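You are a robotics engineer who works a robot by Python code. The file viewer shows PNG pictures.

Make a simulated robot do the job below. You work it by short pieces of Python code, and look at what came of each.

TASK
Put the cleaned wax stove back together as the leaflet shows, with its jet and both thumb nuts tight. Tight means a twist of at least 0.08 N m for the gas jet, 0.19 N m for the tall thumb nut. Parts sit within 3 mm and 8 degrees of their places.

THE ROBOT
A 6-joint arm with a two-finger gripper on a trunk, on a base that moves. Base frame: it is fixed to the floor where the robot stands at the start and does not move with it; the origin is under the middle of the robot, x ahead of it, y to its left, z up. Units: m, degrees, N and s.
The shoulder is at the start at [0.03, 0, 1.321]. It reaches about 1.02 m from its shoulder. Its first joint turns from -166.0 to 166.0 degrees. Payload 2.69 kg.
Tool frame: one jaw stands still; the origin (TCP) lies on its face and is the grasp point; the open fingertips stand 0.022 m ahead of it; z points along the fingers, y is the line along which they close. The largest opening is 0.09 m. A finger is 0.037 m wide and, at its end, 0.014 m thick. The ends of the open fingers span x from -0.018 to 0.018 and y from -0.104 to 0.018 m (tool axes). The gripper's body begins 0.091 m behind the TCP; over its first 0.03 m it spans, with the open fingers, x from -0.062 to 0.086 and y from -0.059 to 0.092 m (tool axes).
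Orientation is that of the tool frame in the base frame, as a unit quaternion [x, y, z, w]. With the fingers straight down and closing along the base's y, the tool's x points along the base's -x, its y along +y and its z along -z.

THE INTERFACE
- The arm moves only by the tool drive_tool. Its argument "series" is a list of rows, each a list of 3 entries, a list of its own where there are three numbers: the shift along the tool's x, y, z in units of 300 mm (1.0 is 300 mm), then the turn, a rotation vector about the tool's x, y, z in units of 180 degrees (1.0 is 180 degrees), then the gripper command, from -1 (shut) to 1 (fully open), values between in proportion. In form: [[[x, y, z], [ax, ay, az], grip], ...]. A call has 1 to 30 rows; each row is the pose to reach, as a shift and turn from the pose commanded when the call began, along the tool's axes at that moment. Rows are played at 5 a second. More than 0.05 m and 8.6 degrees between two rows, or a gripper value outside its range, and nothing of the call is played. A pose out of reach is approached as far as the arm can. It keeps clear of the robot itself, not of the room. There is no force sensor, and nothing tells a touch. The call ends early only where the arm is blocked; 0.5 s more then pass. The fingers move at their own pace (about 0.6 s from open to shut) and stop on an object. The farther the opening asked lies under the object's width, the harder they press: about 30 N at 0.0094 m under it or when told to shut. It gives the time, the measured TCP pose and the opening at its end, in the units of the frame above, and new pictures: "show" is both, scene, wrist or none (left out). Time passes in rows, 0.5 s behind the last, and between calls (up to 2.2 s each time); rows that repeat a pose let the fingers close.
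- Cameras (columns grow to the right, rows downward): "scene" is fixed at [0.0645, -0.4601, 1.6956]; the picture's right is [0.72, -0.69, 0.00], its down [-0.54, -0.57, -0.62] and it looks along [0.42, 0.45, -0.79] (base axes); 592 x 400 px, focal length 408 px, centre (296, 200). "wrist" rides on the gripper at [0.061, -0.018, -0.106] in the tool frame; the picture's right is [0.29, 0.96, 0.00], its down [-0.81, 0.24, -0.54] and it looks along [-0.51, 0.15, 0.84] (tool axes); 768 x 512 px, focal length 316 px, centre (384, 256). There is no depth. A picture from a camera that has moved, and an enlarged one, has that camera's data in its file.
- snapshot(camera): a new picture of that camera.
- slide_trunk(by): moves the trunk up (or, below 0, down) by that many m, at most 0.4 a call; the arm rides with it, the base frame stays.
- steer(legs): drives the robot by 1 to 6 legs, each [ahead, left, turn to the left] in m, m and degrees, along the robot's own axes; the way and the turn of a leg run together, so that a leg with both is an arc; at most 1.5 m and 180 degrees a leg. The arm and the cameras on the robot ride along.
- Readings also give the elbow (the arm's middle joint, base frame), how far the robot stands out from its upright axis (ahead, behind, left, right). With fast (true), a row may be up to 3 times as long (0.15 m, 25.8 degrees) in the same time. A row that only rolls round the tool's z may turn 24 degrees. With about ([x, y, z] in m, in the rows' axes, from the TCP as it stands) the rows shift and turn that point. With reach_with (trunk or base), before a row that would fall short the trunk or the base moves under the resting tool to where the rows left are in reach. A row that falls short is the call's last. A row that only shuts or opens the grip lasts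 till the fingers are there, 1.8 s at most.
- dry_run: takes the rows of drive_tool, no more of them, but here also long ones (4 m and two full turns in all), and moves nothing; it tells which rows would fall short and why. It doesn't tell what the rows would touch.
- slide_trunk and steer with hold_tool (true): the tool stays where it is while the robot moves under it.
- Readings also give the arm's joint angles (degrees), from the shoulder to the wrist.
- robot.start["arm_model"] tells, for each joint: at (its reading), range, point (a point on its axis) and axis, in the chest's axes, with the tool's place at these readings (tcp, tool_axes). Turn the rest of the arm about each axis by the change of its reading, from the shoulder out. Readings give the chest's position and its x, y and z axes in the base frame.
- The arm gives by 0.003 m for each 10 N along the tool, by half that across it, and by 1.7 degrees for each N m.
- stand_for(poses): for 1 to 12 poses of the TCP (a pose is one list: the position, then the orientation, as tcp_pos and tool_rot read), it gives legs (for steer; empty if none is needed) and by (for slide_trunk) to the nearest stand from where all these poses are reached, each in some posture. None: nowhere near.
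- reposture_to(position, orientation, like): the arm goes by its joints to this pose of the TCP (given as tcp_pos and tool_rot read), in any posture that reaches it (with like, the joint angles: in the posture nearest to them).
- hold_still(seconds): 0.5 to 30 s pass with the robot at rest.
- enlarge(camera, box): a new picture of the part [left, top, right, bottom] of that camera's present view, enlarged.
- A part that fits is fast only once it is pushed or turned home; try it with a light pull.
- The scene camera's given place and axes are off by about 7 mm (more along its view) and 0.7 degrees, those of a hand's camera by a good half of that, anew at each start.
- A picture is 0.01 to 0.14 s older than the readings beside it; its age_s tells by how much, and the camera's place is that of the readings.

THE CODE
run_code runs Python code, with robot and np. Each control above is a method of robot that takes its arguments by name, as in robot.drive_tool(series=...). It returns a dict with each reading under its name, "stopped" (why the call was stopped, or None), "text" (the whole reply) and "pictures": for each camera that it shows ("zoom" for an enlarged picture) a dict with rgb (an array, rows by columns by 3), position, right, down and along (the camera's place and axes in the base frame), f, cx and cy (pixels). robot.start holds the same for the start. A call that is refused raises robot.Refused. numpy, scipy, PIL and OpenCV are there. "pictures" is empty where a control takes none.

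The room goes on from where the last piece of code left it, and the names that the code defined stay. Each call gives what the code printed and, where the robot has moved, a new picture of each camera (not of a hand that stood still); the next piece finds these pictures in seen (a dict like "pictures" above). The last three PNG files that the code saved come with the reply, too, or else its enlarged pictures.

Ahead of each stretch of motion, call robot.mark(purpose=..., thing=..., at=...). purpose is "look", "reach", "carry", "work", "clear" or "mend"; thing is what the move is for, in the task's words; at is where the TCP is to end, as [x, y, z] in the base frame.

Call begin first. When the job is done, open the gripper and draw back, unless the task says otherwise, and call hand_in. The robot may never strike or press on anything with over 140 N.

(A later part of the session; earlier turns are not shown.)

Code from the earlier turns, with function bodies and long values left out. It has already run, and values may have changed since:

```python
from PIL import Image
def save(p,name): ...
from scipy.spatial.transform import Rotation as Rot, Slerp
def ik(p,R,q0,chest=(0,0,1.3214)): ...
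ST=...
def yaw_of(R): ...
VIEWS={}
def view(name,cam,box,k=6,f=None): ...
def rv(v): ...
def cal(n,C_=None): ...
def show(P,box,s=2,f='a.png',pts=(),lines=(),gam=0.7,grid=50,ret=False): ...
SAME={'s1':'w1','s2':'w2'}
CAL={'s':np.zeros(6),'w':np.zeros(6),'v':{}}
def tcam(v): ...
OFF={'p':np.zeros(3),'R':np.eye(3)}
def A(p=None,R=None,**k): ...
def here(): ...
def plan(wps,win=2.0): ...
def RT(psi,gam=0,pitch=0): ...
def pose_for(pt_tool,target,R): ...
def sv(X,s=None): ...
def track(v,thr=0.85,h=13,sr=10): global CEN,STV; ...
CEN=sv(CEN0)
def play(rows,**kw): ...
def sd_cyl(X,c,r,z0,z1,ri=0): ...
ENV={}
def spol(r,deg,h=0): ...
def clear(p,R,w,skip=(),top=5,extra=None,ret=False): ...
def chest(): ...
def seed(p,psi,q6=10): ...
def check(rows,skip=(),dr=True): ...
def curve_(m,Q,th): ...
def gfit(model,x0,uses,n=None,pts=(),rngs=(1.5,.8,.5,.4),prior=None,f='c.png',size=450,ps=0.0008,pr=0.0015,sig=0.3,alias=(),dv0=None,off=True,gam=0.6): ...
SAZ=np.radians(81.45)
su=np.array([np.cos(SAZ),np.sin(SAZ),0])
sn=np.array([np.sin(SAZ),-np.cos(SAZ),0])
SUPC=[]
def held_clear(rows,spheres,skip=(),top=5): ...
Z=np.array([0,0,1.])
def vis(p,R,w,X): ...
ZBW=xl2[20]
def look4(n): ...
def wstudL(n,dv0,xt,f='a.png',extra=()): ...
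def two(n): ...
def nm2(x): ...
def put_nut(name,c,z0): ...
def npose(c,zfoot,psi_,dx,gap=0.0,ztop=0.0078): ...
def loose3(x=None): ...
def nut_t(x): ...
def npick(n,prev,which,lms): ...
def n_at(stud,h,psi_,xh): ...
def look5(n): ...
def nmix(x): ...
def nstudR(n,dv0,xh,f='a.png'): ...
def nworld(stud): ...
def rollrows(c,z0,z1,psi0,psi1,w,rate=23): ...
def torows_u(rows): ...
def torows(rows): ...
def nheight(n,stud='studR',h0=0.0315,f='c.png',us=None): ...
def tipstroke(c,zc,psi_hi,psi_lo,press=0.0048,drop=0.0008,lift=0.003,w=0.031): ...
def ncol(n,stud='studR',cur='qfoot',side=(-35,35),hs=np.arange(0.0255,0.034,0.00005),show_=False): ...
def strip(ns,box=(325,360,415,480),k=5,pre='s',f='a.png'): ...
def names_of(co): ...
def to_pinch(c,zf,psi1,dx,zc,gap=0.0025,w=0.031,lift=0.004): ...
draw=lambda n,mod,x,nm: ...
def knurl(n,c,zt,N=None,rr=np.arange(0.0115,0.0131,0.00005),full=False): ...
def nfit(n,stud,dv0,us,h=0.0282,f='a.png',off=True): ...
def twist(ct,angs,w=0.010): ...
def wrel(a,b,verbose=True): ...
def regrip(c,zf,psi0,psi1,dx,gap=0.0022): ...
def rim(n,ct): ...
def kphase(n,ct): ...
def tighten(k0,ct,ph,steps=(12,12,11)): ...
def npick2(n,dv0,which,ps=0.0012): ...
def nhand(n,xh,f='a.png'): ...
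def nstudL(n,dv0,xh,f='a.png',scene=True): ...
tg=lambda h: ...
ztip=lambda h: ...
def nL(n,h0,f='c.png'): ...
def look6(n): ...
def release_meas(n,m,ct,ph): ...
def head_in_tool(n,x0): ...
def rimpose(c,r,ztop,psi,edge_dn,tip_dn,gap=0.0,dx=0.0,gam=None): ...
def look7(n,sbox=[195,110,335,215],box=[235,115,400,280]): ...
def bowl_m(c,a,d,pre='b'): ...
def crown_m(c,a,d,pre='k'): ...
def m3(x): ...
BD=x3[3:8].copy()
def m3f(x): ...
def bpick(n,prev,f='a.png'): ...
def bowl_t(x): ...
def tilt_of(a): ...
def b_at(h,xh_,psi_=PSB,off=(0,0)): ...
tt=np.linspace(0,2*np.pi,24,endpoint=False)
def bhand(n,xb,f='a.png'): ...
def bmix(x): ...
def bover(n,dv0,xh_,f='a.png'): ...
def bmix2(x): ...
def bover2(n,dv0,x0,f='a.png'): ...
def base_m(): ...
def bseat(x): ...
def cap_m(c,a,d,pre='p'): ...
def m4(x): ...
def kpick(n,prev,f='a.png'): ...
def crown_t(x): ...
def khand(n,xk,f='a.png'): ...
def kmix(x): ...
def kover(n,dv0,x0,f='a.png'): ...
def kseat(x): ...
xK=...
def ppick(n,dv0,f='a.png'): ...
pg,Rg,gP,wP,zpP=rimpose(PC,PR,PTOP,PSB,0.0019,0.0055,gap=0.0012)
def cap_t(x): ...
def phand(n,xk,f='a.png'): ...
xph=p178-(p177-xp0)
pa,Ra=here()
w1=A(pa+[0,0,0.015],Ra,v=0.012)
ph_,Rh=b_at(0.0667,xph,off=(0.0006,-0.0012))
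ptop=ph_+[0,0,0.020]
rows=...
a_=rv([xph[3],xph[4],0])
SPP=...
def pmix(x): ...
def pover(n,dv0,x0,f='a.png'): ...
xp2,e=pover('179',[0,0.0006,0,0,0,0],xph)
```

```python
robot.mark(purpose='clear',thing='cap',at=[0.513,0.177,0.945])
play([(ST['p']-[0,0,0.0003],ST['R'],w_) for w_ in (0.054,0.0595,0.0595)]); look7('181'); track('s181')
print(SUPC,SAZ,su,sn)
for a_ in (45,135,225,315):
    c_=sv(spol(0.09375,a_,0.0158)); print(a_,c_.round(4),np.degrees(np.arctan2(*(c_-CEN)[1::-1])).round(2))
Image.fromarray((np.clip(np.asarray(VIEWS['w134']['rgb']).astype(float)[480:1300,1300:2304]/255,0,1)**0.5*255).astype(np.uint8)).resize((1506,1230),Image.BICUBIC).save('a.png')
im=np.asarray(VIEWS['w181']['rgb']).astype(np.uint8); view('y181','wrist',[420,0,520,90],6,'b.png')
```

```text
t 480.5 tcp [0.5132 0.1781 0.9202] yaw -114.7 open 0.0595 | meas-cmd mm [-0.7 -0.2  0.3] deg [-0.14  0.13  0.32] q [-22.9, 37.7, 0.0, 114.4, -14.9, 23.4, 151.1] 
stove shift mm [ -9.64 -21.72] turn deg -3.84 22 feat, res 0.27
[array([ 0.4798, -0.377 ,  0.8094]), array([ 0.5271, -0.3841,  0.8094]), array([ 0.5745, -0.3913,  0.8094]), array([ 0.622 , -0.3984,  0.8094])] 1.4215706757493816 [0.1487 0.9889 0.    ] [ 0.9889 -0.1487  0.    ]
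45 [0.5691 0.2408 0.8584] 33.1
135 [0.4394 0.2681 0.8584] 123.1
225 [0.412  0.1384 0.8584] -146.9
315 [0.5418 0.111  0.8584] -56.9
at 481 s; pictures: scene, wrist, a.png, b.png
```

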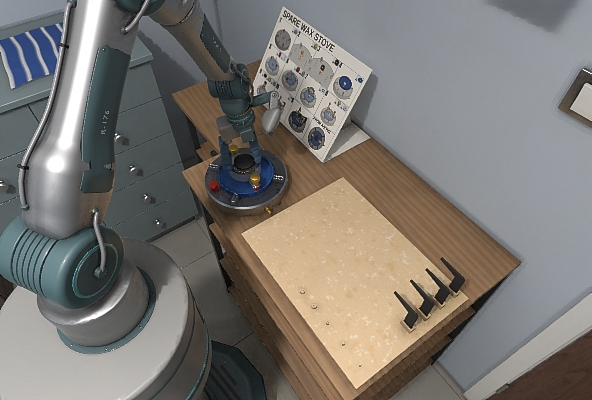

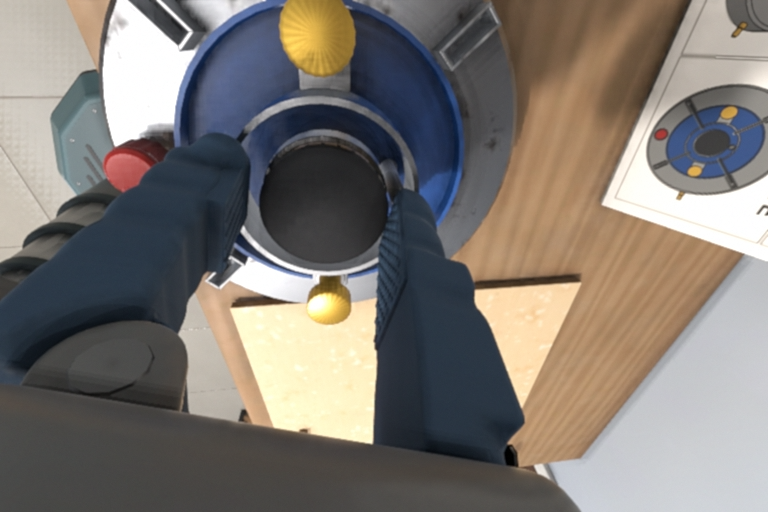

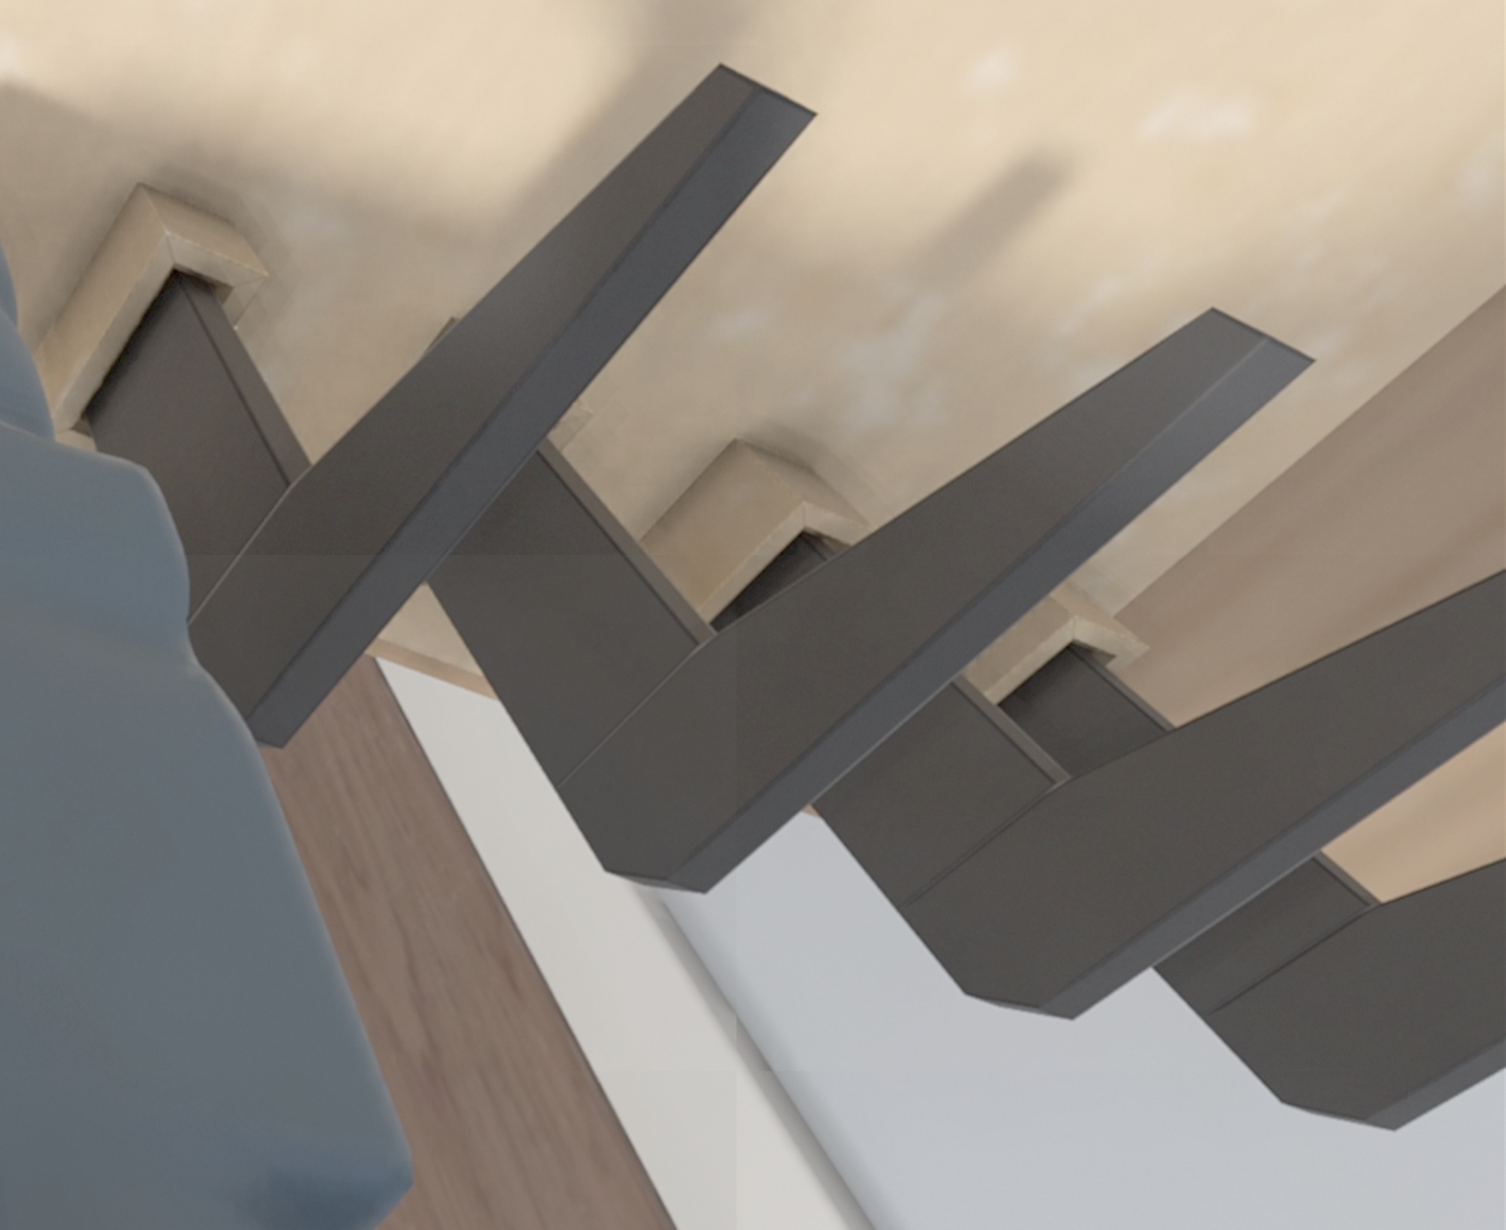

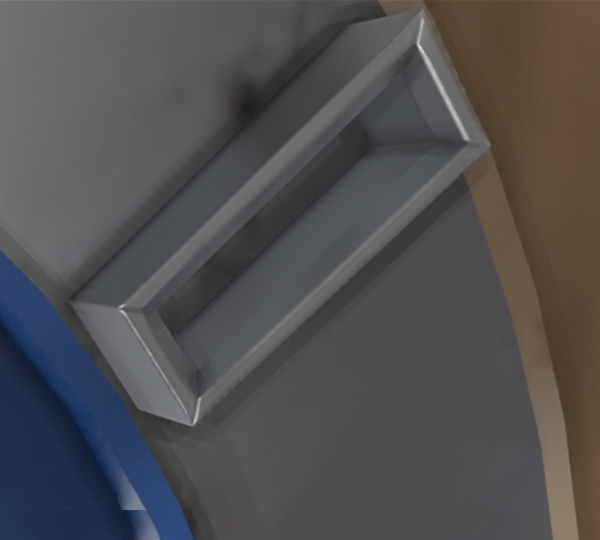

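```python
cp=CEN+np.array([0,-0.0011,0.0595]); ENV['capS']=lambda X,c=tuple(cp[:2]),z1=cp[2]:sd_cyl(X,c,0.0277,z1-0.0054,z1+0.002,0)
def seg(a,b,t0=0.,t1=1.): a=np.array(a);b=np.array(b); return (None,a+(b-a)*t0,a+(b-a)*t1,0.0)
SDm=np.array([0.011,0.0025,0.0752,0.0594,0.058,0.006,0.004])   # half leg, half thickness, top, arm root, tip u, tip height, corner
def sup_m(o,Rm,d=None,pre=''):
    """o: centre of the foot; Rm columns: u (along the arm), n, up. faces: p = +n, m = -n"""
    d=SDm if d is None else d; a,t,H,h,L,e,cc=d[:7]; m={}; P=lambda u,n_,z:o+Rm@np.array([u,n_,z])
    for f,n_ in (('p',t),('m',-t)):
        m[pre+'top'+f]=seg(P(-a+cc,n_,H),P(L,n_,H)); m[pre+'topo'+f]=seg(P(0.022,n_,H),P(L,n_,H)); m[pre+'und'+f]=seg(P(a,n_,h),P(L,n_,H-e),0.25,1)
        m[pre+'in'+f]=seg(P(a,n_,0.018),P(a,n_,0.048)); m[pre+'out'+f]=seg(P(-a,n_,0.018),P(-a,n_,H-cc)); m[pre+'tip'+f]=seg(P(L,n_,H-e),P(L,n_,H))
        m[pre+'inl'+f]=seg(P(a,n_,0.001),P(a,n_,0.03)); m[pre+'outl'+f]=seg(P(-a,n_,0.001),P(-a,n_,0.03)); m[pre+'bot'+f]=seg(P(-a,n_,0),P(a,n_,0))
    m[pre+'tipt']=seg(P(L,-t,H),P(L,t,H)); m[pre+'tipb']=seg(P(L,-t,H-e),P(L,t,H-e)); m[pre+'endi']=seg(P(a,-t,0),P(a,t,0)); m[pre+'endo']=seg(P(-a,-t,0),P(-a,t,0)); m[pre+'back']=seg(P(-a+cc,-t,H),P(-a+cc,t,H))
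    return m
def Rz_(a): return rv([0,0,a])
def overlay(v,m,f=None,size=900,gam=0.5,names=None,box=None):
    Q=tcam(v[2:]) if v.startswith('t:') else cal(v); ls=[curve_(mm,Q,1+np.linspace(0,1,25)) if mm[0] is None else curve_(mm,Q,np.linspace(0,6.283,80)) for k_,mm in m.items() if names is None or k_ in names]
    A_=np.vstack(ls); c_=(A_.min(0)+A_.max(0))/2; h=(A_.max(0)-A_.min(0)).max()/2*1.15+10
    im=show(Q,box or [c_[0]-h,c_[1]-h,c_[0]+h,c_[1]+h],size/(2*h) if box is None else size/(box[2]-box[0]),lines=ls,grid=0,ret=True,gam=gam)
    if f: im.save(f)
    return im
m={}
for i in range(2): m.update(sup_m(np.r_[SUPC[i][:2],ZBW],Rz_(SAZ),pre=str(i)))
overlay('w134',m,'a.png',1200)
def sock_m(o,Rm,d=(0.01375,0.0052,0.0158,0.0118,0.0032),pre='s'):
    a,b,h,ai,bi=d[:5]; P=lambda u,n_,z:o+Rm@np.array([u,n_,z]); m={}
    for f,sg in (('p',1),('m',-1)):
        m[pre+'lt'+f]=seg(P(-a,sg*b,h),P(a,sg*b,h)); m[pre+'lb'+f]=seg(P(-a,sg*b,0),P(a,sg*b,0)); m[pre+'et'+f]=seg(P(sg*a,-b,h),P(sg*a,b,h)); m[pre+'eb'+f]=seg(P(sg*a,-b,0),P(sg*a,b,0))
        m[pre+'fl'+f]=seg(P(-ai,sg*bi,0),P(ai,sg*bi,0)); m[pre+'fe'+f]=seg(P(sg*ai,-bi,0),P(sg*ai,bi,0))
        for g_,s2 in (('p',1),('m',-1)): m[pre+'v'+f+g_]=seg(P(sg*a,s2*b,0),P(sg*a,s2*b,h))
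    return m
def sock(k_):
    c_=sv(spol(0.09375,k_,0)); return c_,np.arctan2(*(CEN-c_)[1::-1])
SAME['y181']='w181'; CAL['v']['w181']=CAL['v']['y181']=CAL['v']['w180']
o_,az_=sock(45); overlay('y181',sock_m(o_,Rz_(az_)),'b.png',800)
```

```text
at 481 s; pictures: a.png, b.png
```

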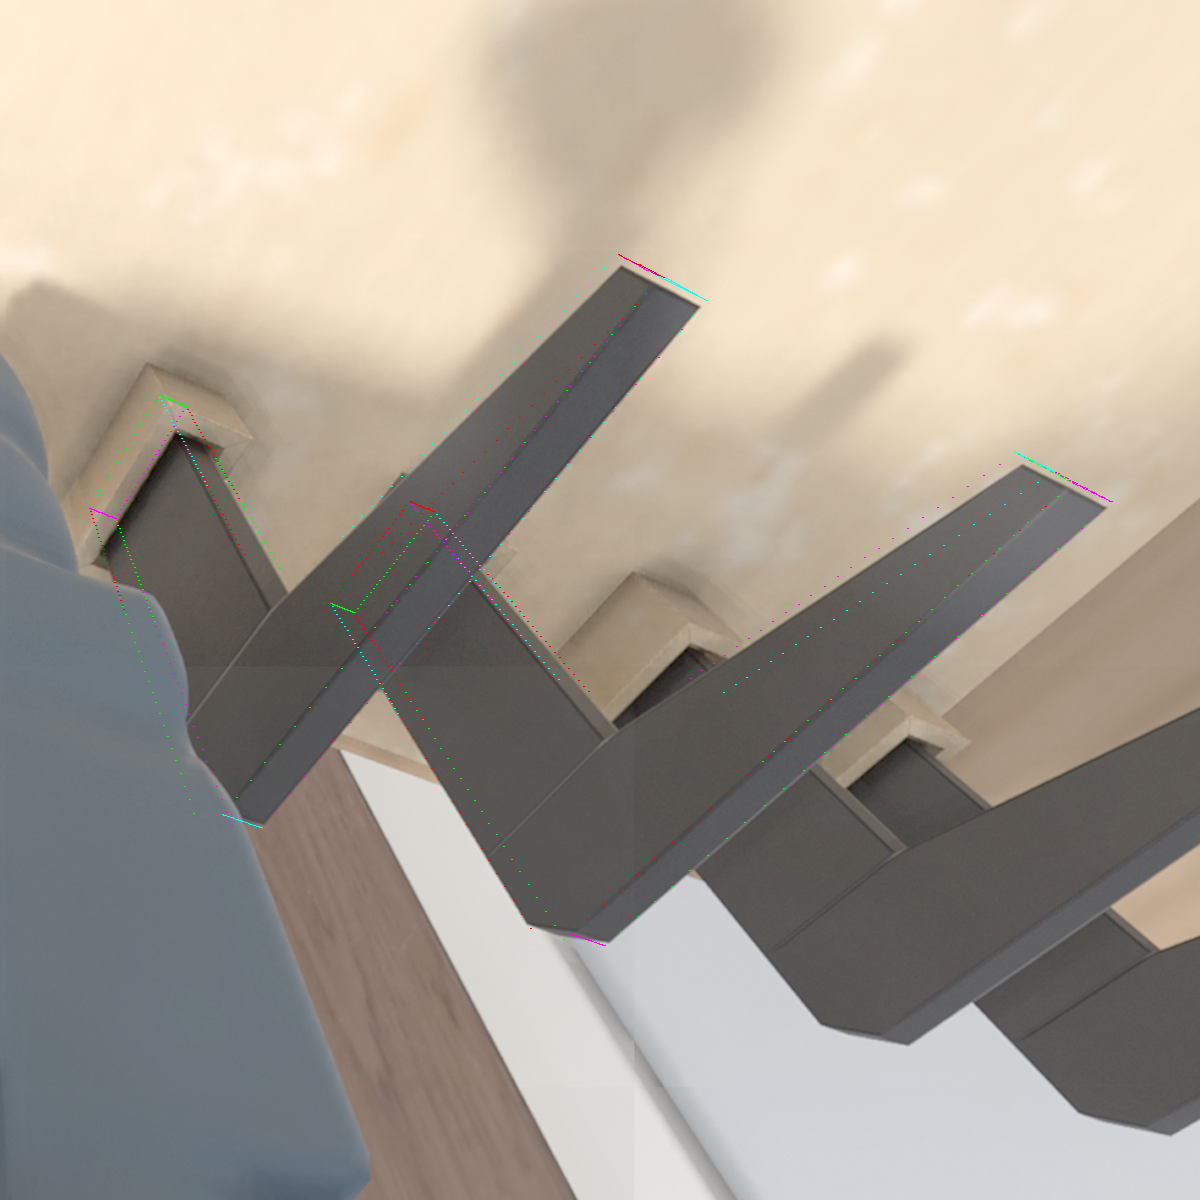

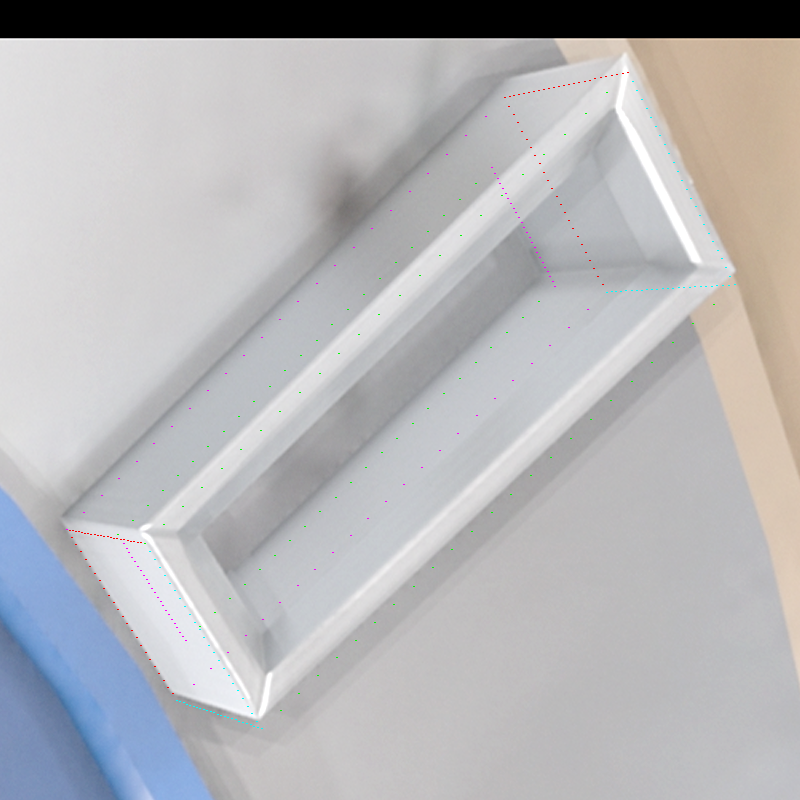

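```python
def sup_w(x,pre='',d=None):
    return sup_m(np.r_[x[:2],ZBW],Rz_(x[2])@rv([x[3],x[4],0]),d,pre)
def mS(x):
    m={}
    for i in range(4): m.update(sup_w(x[7+5*i:12+5*i],str(i),x[:7]))
    return m
x0=np.r_[SDm,np.concatenate([[*SUPC[i][:2],SAZ,0,0] for i in range(4)])]
# which face looks at the camera
print((cal('w134')['position']-SUPC[0])@Rz_(SAZ)[:,1])
us=[]
for v in ('w134','w135','w136'):
    us+=[(v,'0topom','R'),(v,'0topp','R'),(v,'0undp','R'),(v,'0tipt','R'),(v,'0tipp','R'),(v,'0inm','R'),(v,'0inp','R'),(v,'1topm','R'),(v,'1topp','R'),(v,'1undp','R'),(v,'1outp','R')]
    if v=='w134': us+=[(v,'1tipt','R'),(v,'1tipp','R')]
view('s181b','scene',[380,240,480,345],6)
for i in range(4): us+=[('s181b','%dtopm'%i,'R'),('s181b','%dundp'%i,'R'),('s181b','%doutp'%i,'R'),('s181b','%dtipt'%i,'R')]
xS=gfit(mS,x0,us,None,rngs=(1.6,1.2,.8,.5,.4),f='a.png',size=480,prior=lambda x:(x-x0)/np.r_[[0.001]*7,[0.001,0.001,0.02,0.02,0.02]*4]); print(((xS-x0)*1e3).round(1))
overlay('s181b',mS(xS),'b.png',900,names=[k_ for k_ in mS(xS) if k_[1:] in ('topm','topp','undp','outp','tipt','inp')])
```

```text
0.07427851770526743
fit [ 0.0114  0.0025  0.0742  0.0585  0.0586  0.0048  0.004   0.4797 -0.3783  1.4127  0.0034  0.0016  0.5281 -0.3845  1.4326  0.0012 -0.0104  0.5753 -0.3922
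  1.4216  0.0025  0.0064  0.6226 -0.3991  1.4213  0.0048  0.0052] res 0.063
[  0.4   0.   -1.   -0.9   0.6  -1.2   0.   -0.1  -1.3  -8.8   3.4   1.6   1.   -0.4  11.1   1.2 -10.4   0.8  -0.8   0.    2.5   6.4   0.6  -0.8  -0.3   4.8
   5.2]
at 481 s; pictures: a.png, b.png
```

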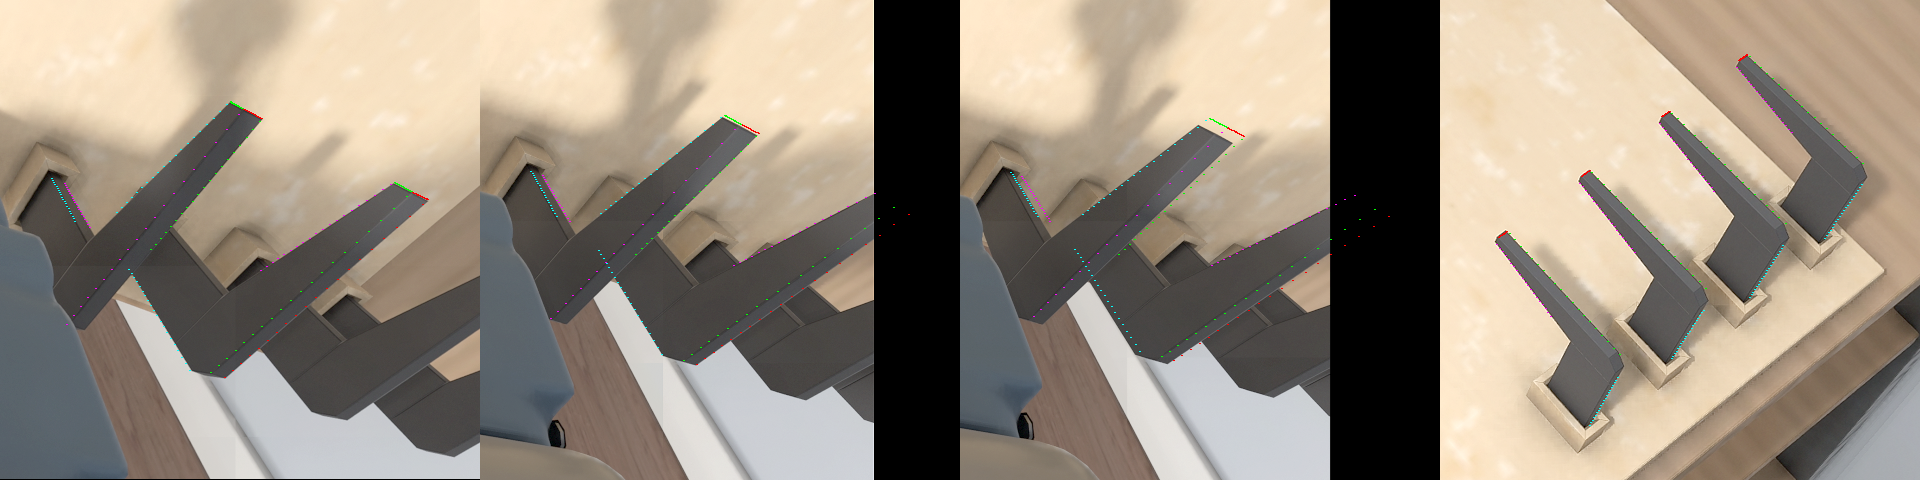

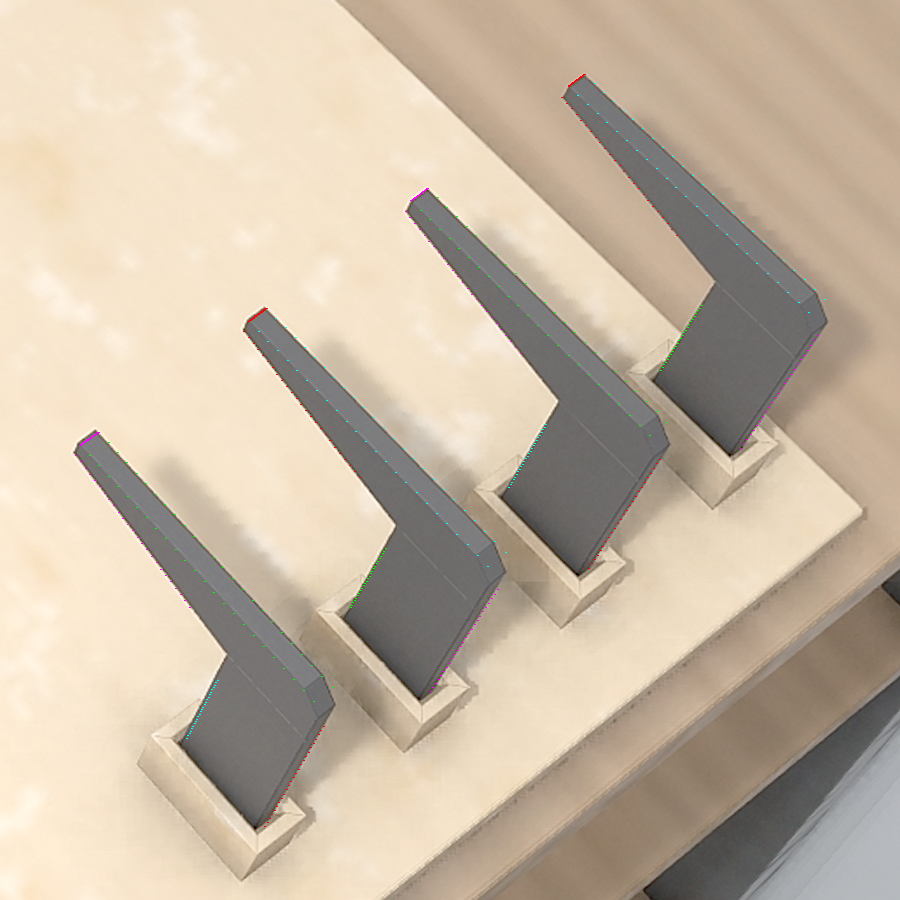

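```python
us=[]
for v in ('w134',):
    us+=[(v,'0topom','R'),(v,'0topp','R'),(v,'0undp','R'),(v,'0tipt','R'),(v,'0tipp','R'),(v,'0inm','R'),(v,'0inp','R'),(v,'1topm','R'),(v,'1topp','R'),(v,'1undp','R'),(v,'1outp','R'),(v,'1tipt','R'),(v,'1tipp','R')]
for i in range(4): us+=[('s181b','%d%s'%(i,k_),'R') for k_ in ('topm','undp','outm','tipt','inp')]
xS=gfit(mS,x0,us,'134',dv0=CAL['v']['w134'],off=False,rngs=(1.2,.8,.5,.4),f=None,prior=lambda x:(x-x0)/np.r_[[0.001]*7,[0.001,0.001,0.02,0.01,0.01]*4],ps=0.0015,pr=0.002); print(((xS-x0)*1e3).round(1))
SDm=xS[:7].copy(); SX=[xS[7+5*i:12+5*i].copy() for i in range(4)]
def sgrip(o,az,typ,gap=0.0,ztop=-0.002):
    """tool pose for a support standing at o with its arm along az"""
    ps=np.degrees(az)-(180 if typ=='B' else 0); R=RT(ps); xl=0.002 if typ=='B' else 0.004
    return pose_for([xl,-(SDm[1]+gap),ztop],np.r_[o[:2],o[2]+SDm[2]],R),R
for i,typ,sk in ((0,'B',()),(1,'B',('sup0',)),(3,'A',('sup0','sup1')),(2,'A',('sup0','sup1')),(2,'A',('sup0','sup1','sup3'))):
    p,R=sgrip(np.r_[SX[i][:2],ZBW],SX[i][2],typ,0.004); q,e=ik(p,R,seed(p,yaw_of(R),5),chest()); print(i,typ,q.round(0),end=' '); clear(p,R,0.016,skip=sk,top=3)
for k_,typ in ((315,'B'),(45,'B'),(225,'A'),(135,'A')):
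    o_,az_=sock(k_); p,R=sgrip(o_,az_,typ); q,e=ik(p,R,seed(p,yaw_of(R),5),chest()); print(k_,typ,p.round(3),'%.1f'%yaw_of(R),q.round(0),end=' '); clear(p,R,0.016,top=3)
    ph,_=sgrip(o_+[0,0,0.019],az_,typ); print('    ',vis(ph,R,0.005,[o_+[0,0,0.018]+s_*Rz_(az_)[:,0]*0.011 for s_ in (-1,1)]))
```

```text
fit [ 0.011   0.0023  0.0757  0.0595  0.0578  0.0052  0.004   0.4799 -0.377   1.4215  0.0017  0.0012  0.5272 -0.3841  1.4217  0.0022  0.0013  0.5746 -0.3912
  1.4229  0.0024  0.001   0.6221 -0.3984  1.4234  0.0027  0.002 ] res 0.019 dv [1.42 1.84 0.29] [-0.01  0.02  0.03]
[-0.  -0.2  0.5  0.1 -0.2 -0.8  0.   0.  -0.  -0.1  1.7  1.2  0.2  0.   0.2  2.2  1.3  0.1  0.1  1.3  2.4  1.   0.1 -0.   1.8  2.7  2. ]
0 B [40. 50.  0. 93. -0. 37. 59.] sup0/fixed 3.4  sup1/fixed 21.0  table/fixed 63.0
1 B [38. 54.  0. 84. -0. 42. 61.] sup1/fixed 3.5  sup2/fixed 21.0  table/fixed 63.0
3 A [  34.   64.    0.   63.   -0.   53. -116.] sup3/fixed 3.3  sup2/fixed 21.3  table/fixed 63.0
2 A [  36.   58.    0.   76.   -0.   46. -117.] sup2/fixed 3.2  sup3/back 3.3  table/fixed 63.0
2 A [  36.   58.    0.   76.   -0.   46. -117.] sup2/fixed 3.2  table/fixed 63.0  peg2/lamp 204.0
315 B [0.545 0.111 0.916] -56.9 [-12.  40.   0. 108.  -0.  32.  69.] nutR/tip 22.4  ring/fixed 35.2  sock3/fixed 35.2
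     ['bump 22', 'bump 19']
45 B [0.57  0.244 0.916] 33.1 [-24.  47.   0.  94.  -0.  39.  -9.] nutL/fixed 32.6  ring/fixed 35.2  sock0/fixed 35.2
     ['tip 24', 'fixed 36']
225 A [0.414 0.143 0.916] 33.1 [-20.  31.   0. 129.  -0.  19. -12.] nutR/tip 18.2  ring/fixed 29.2  studR/tip 33.6
     ['fixed 33', 'tip 17']
135 A [0.444 0.266 0.916] -56.9 [-33.  38.   0. 115.  -0.  28.  90.] nutL/fixed 27.2  ring/fixed 29.2  sock1/fixed 35.2
     ['bump 19', 'bump 26']
at 481 s; pictures: none, as the robot has not moved
```

```python
pa,Ra=here(); w1=A(pa+Ra[:,1]*0.001+[0,0,0.028],Ra,v=0.016)
OFF['p']=np.array([0.0014,0.0002,0.0008]); OFF['R']=rv(np.radians([0.2,-0.07,0.0]))
pg,Rg=sgrip(np.r_[SX[0][:2],ZBW],SX[0][2],'B',0.004)
rows=plan([w1,A([0.505,0.09,0.955],RT(-112,6),w=0.016),A(pg+[0,0.05,0.055],Rg),A(pg+[0,0,0.045],Rg,v=0.035),A(pg,Rg,v=0.02)],win=1.4)
check(rows); robot.mark(purpose='reach',thing='pot support',at=[float(v) for v in pg])
play(rows); look7('182',[380,240,480,345],[330,60,460,280]); save(VIEWS['z182'],'a.png'); save(VIEWS['s182'],'b.png')
```

```text
19 rows; q min [-23.  30.   0.  93. -14.  24.  59.] max [ 40.  50.   0. 122.  -0.  40. 151.] end [40. 50.  0. 93. -1. 36. 59.] max step [6. 3. 0. 5. 2. 3. 9.] err 0.0
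path: capS/fixed 0.8 @0.2  ring/edge 1.0 @0.2  sup0/fixed 3.1 @17.8  crownS/fixed 4.3 @0.2  ignel/fixed 4.5 @0.2  bowlS/edge 9.7 @0.2  ign/fixed 10.3 @0.2
every row is in reach
t 485.4 tcp [ 0.4838 -0.381   0.8834] yaw -98.6 open 0.0158 | meas-cmd mm [-0.6 -0.9  1. ] deg [ 0.13  0.02 -0.04] q [40.0, 50.0, 0.0, 93.8, -0.2, 36.0, 58.7]
at 485 s; pictures: scene, wrist, a.png, b.png
```

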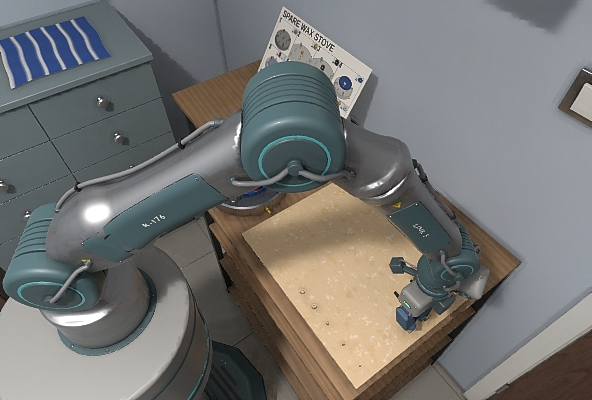

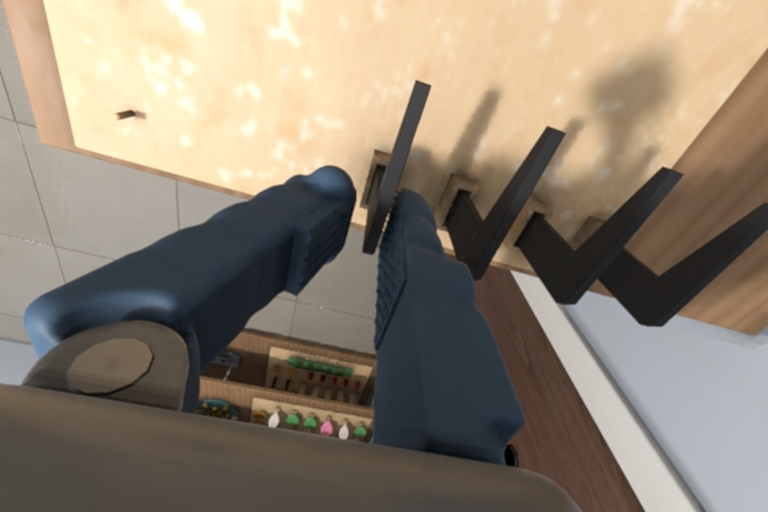

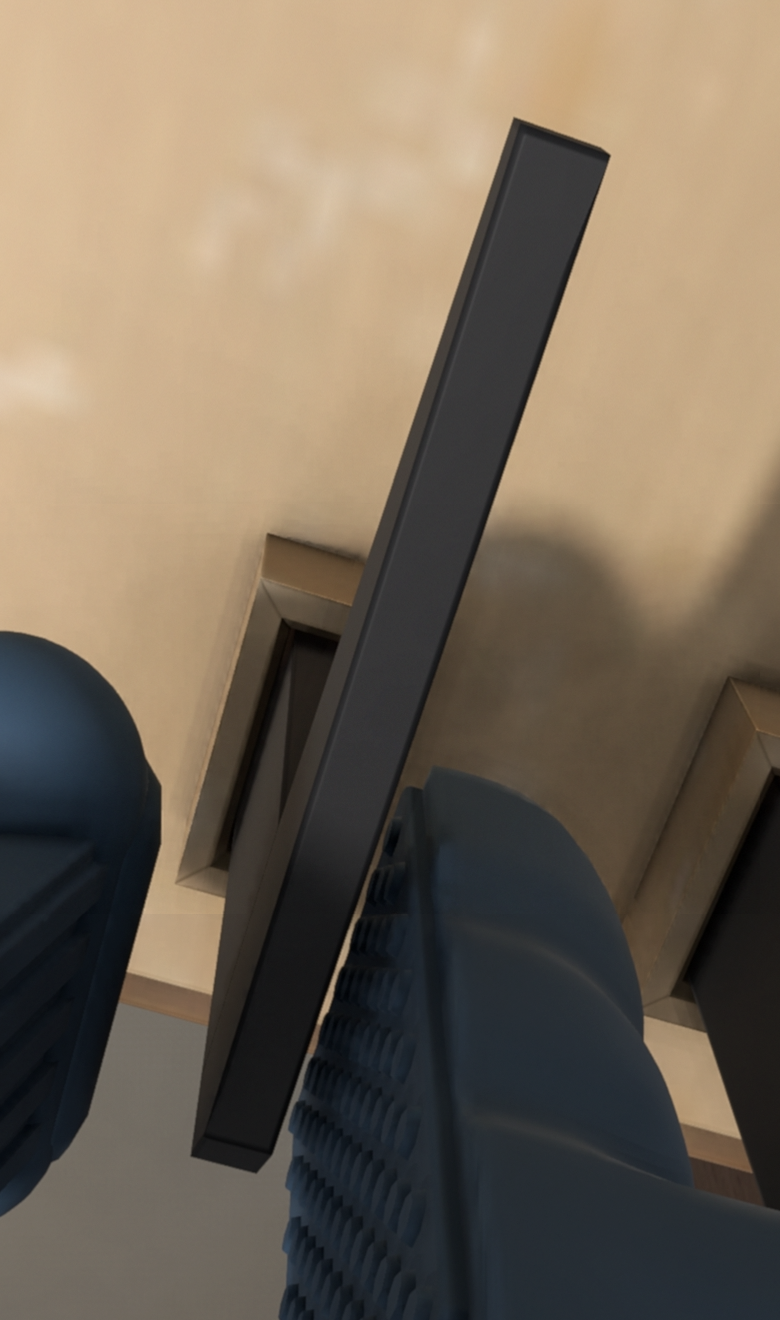

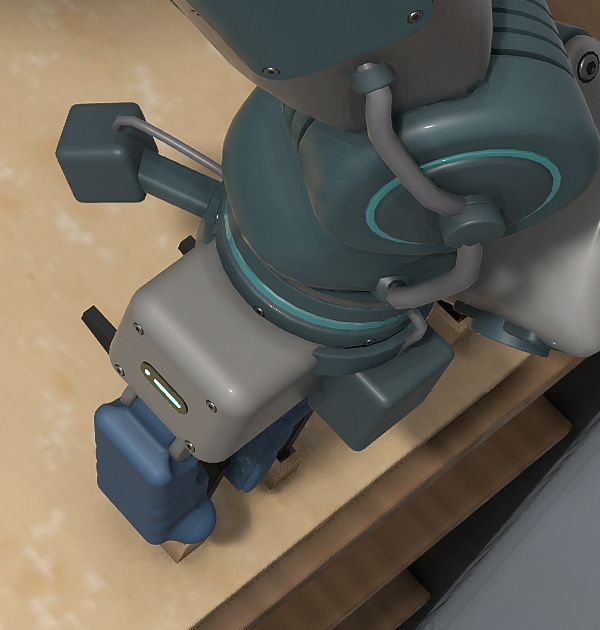

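```python
def rack():
    m={}
    for i in range(4): m.update(sup_w(SX[i],str(i)))
    return m
def spick(n,i,us,dv0,f='a.png'):
    z='z'+n; w='w'+n
    gfit(lambda x:rack(),[0.],[((z if u[0]=='z' else w),u[1],'R') for u in us],n,dv0=dv0,alias=[z],rngs=(2,1.2,.8,.5,.4),f=f,size=800,ps=0.002,pr=0.002,prior=lambda x:x)
    p,R=cal(w)['tool']; Rm=Rz_(SX[i][2])@rv([SX[i][3],SX[i][4],0]); o=np.r_[SX[i][:2],ZBW]
    print('top over leg in tool',(R.T@(o+Rm[:,2]*SDm[2]-p)*1e3).round(2),'normal in tool',(R.T@Rm[:,1]).round(4)); return R.T@(o-p),R.T@Rm
UB=lambda i,js:[('z','%dtopom'%i),('z','%dundp'%i),('z','%dtipb'%i),('z','%dinp'%i)]+[('w','%d%s'%(j,k_)) for j in js for k_ in ('topm','undp','tipt','tipp')]
oh,Rmh=spick('182',0,UB(0,(1,2)),[0.001,0.0015,0.0003,0,0,0])
```

```text
fit [0.] res 0.031 dv [1.7  1.52 0.83] [-0.02 -0.04  0.05]
OFF [1.26 1.28 1.92] [ 0.08 -0.02  0.07]
top over leg in tool [ 1.04 -5.91 -0.88] normal in tool [ 0.0013 -1.     -0.0012]
at 485 s; pictures: a.png
```

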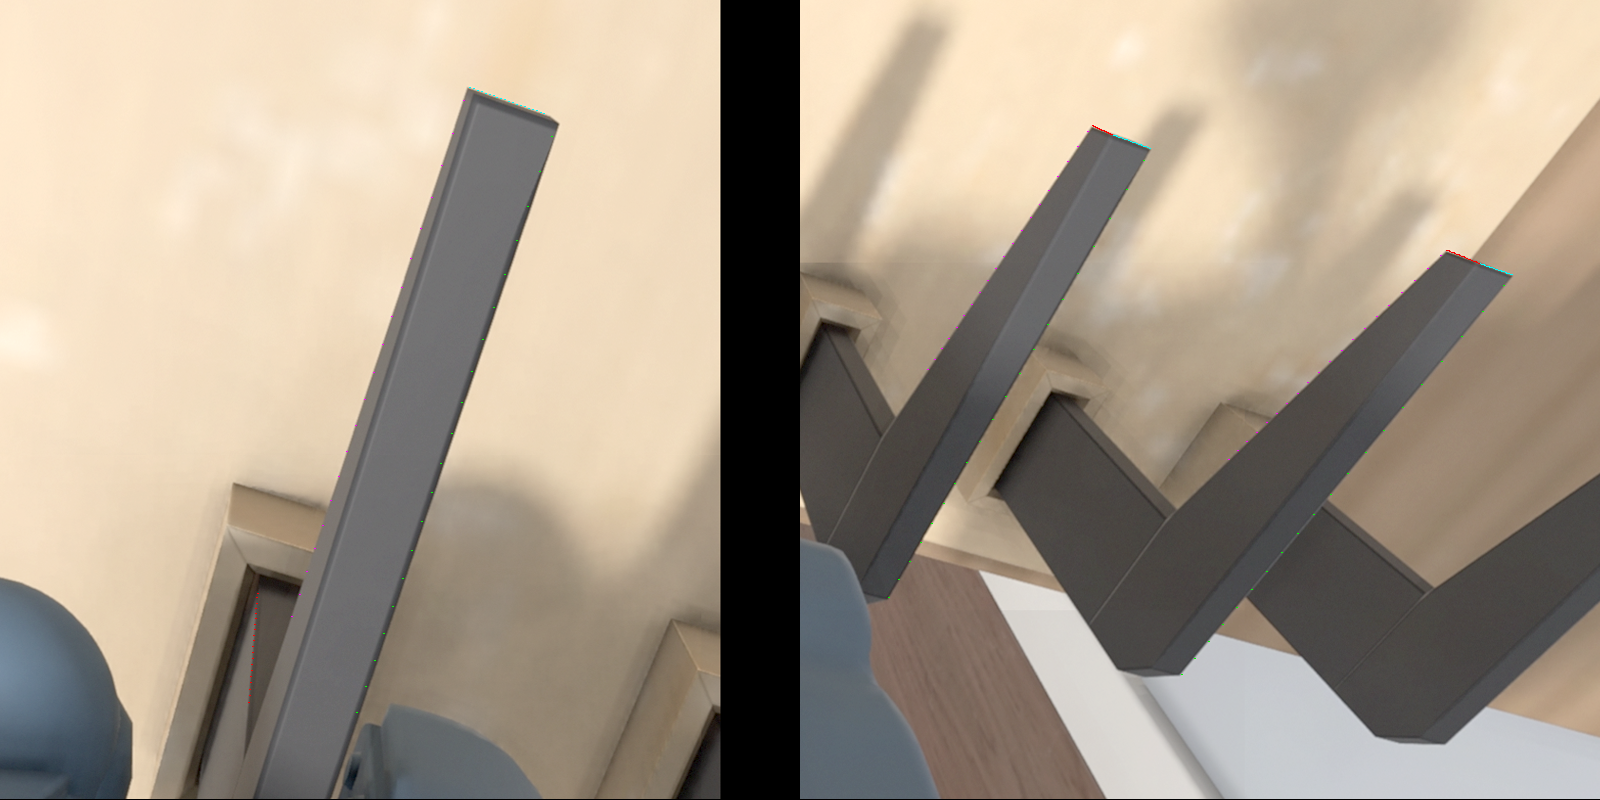

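```python
def sclose(gap):
    p_=ST['p']-ST['R'][:,1]*gap
    play([(p_,ST['R'],w_) for w_ in (0.016,0.008,0.0,0.0)])
sclose(0.0036); look7('183',[380,240,480,345],[330,60,460,280]); save(VIEWS['z183'],'b.png')
def sup_t(x,typ):
    """foot centre in the tool frame, then small turns about the tool's x, y, z"""
    B_=np.diag([1.,-1,-1]) if typ=='B' else np.diag([-1.,1,-1]); return x[:3],rv(x[3:6])@B_
def sfromRm(oh,Rm,typ):
    B_=np.diag([1.,-1,-1]) if typ=='B' else np.diag([-1.,1,-1]); return np.r_[oh,Rot.from_matrix(Rm@B_.T).as_rotvec()]
def shand(n,x0,typ,names,f='a.png',pri=(0.001,0.0005,0.001,0.005,0.01,0.005)):
    z='t:z'+n
    return gfit(lambda x:sup_m(*sup_t(x,typ)),x0,[(z,k_,'R') for k_ in names],None,rngs=(1.2,.8,.5,.3),f=f,size=800,prior=lambda x:(x-x0)/np.array(pri))
xs0=sfromRm(oh,Rmh,'B'); print(xs0); NB=('topom','undp','tipb','inp','back')
s182=shand('182',xs0,'B',NB,None); xs=shand('183',xs0+[0,0.0036,0,0,0,0],'B',NB)
```

```text
t 486.6 tcp [ 0.48   -0.3808  0.8838] yaw -98.5 open 0.0054 | meas-cmd mm [-0.9 -1.2  1.4] deg [ 0.2  -0.07  0.04] q [40.3, 49.6, 0.0, 94.7, 0.1, 35.3, 58.2] 
[ 0.0011 -0.006   0.0748  0.0012  0.001   0.0013]
fit [ 0.0012 -0.006   0.0736  0.0012  0.0024  0.0002] res 0.014
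fit [ 0.0008 -0.003   0.0733  0.0033  0.0003  0.0011] res 0.023
at 487 s; pictures: scene, wrist, b.png, a.png
```

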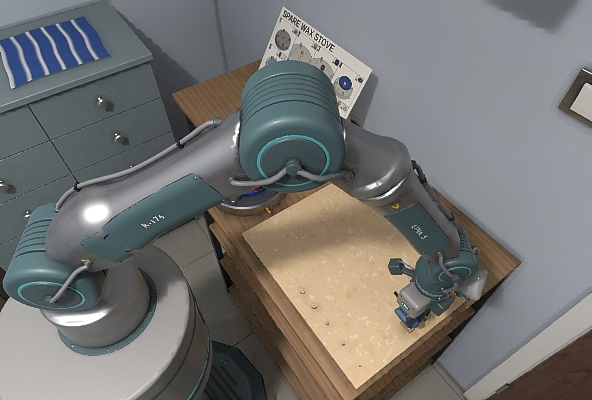

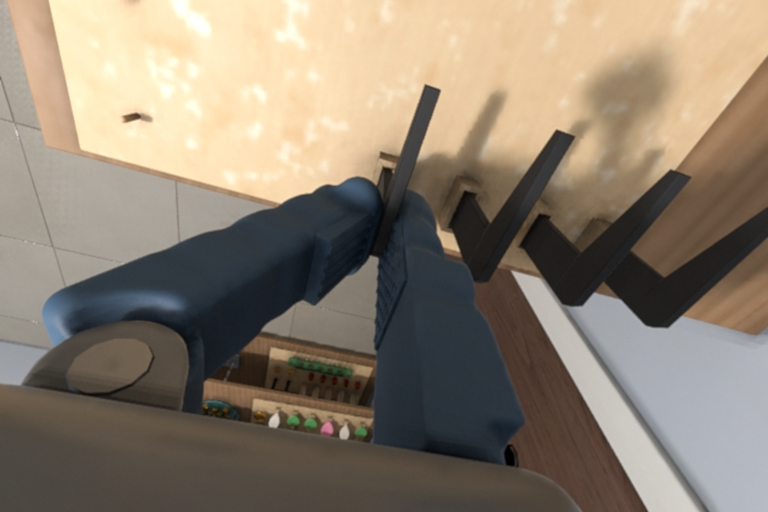

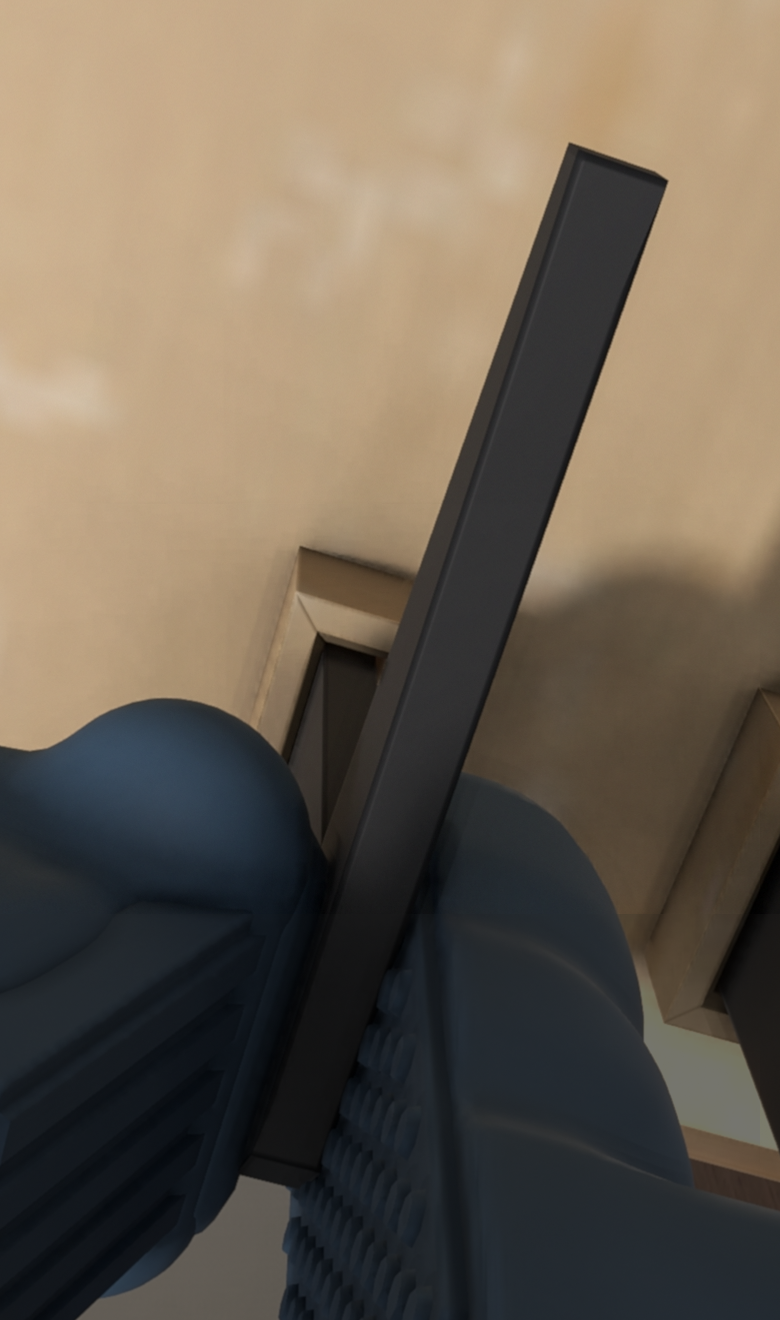

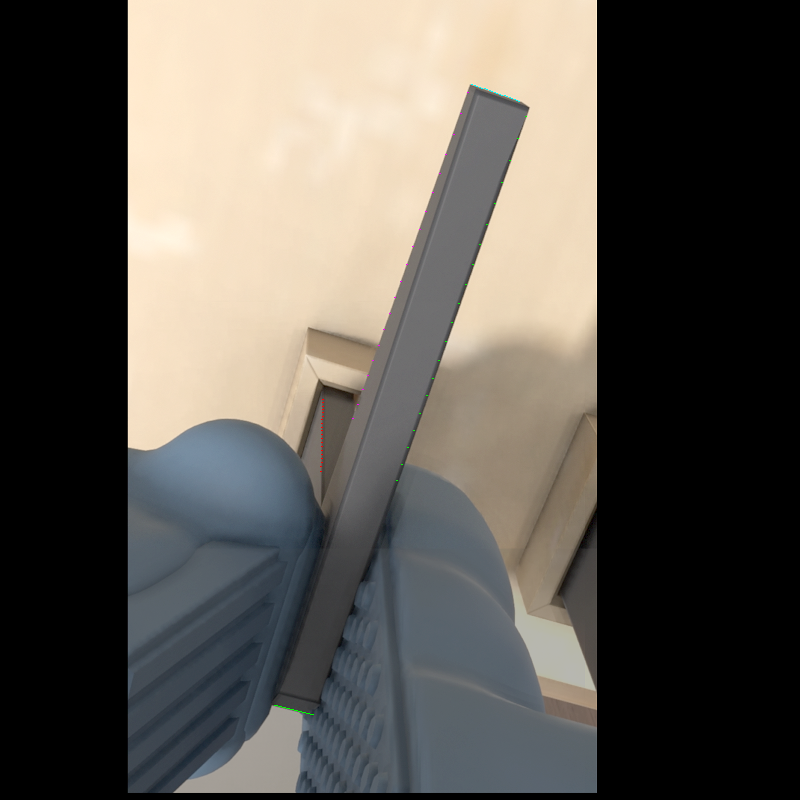

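```python
xsh=xs-(s182-xs0); print(xsh)
def s_at(k_,h,xh_,typ,do=(0,0,0)):
    o_,az_=sock(k_); oh_,Rm_=sup_t(xh_,typ); R=Rz_(az_+do[2])@Rm_.T
    return o_+[do[0],do[1],h]-R@oh_,R
def sup_spheres(xh_,typ):
    oh_,Rm_=sup_t(xh_,typ); L=[(u,0,z) for u in (-0.0085,0,0.0085) for z in np.arange(0.0025,0.074,0.008)]+[(u,0,0.073-(0.058-u)*0.22*k_) for u in np.arange(0.015,0.057,0.008) for k_ in (0,1)]
    return np.array([[*(oh_+Rm_@np.array(q)),0.0025] for q in L])
def scarry(i,k_,xh_,typ,zc,via):
    ENV.pop('sup%d'%i,None); pa,Ra=here(); w1=A(pa+[0,0,0.026],Ra,v=0.012)
    OFF['p']=np.array([0.0002,-0.0005,0.0004]); OFF['R']=rv(np.radians([0.0,-0.12,0.1]))
    ph_,Rh=s_at(k_,0.019,xh_,typ); y0=yaw_of(Ra); dy=(yaw_of(Rh)-y0+180)%360-180
    wps=[w1]+[A([x_,y_,z_],RT(y0+dy*f_)) for x_,y_,z_,f_ in via]+[A(np.r_[ph_[:2],zc],Rh),A(ph_,Rh,v=0.016)]
    rows=plan(wps,win=1.4); check(rows); held_clear(rows,sup_spheres(xh_,typ)); return rows,ph_
rows,ph_=scarry(0,315,xsh,'B',0.958,[(0.487,-0.33,0.935,0.0),(0.53,-0.02,0.965,0.85)])
```

```text
[ 0.0007 -0.003   0.0745  0.0033 -0.0011  0.0022]
17 rows; q min [-13.  33.   0.  95.  -1.  34.  59.] max [ 40.  49.   0. 113.   0.  38.  69.] end [-13.  38.   0. 108.   0.  34.  69.] max step [5. 3. 0. 4. 0. 1. 3.] err 0.0
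path: sup1/fixed 25.6 @0.2  ring/fixed 40.5 @17.0  nutR/bump 41.3 @17.0  capS/fixed 49.8 @17.0  crownS/fixed 53.4 @17.0  bowlS/fixed 54.8 @17.0  sock3/fixed 55.0 @17.0
every row is in reach
held: sock3 3.0 @17.0  trayw 10.3 @17.0  table 10.8 @0.2  trayf 18.8 @17.0  stove 19.0 @17.0
at 487 s; pictures: scene, wrist
```

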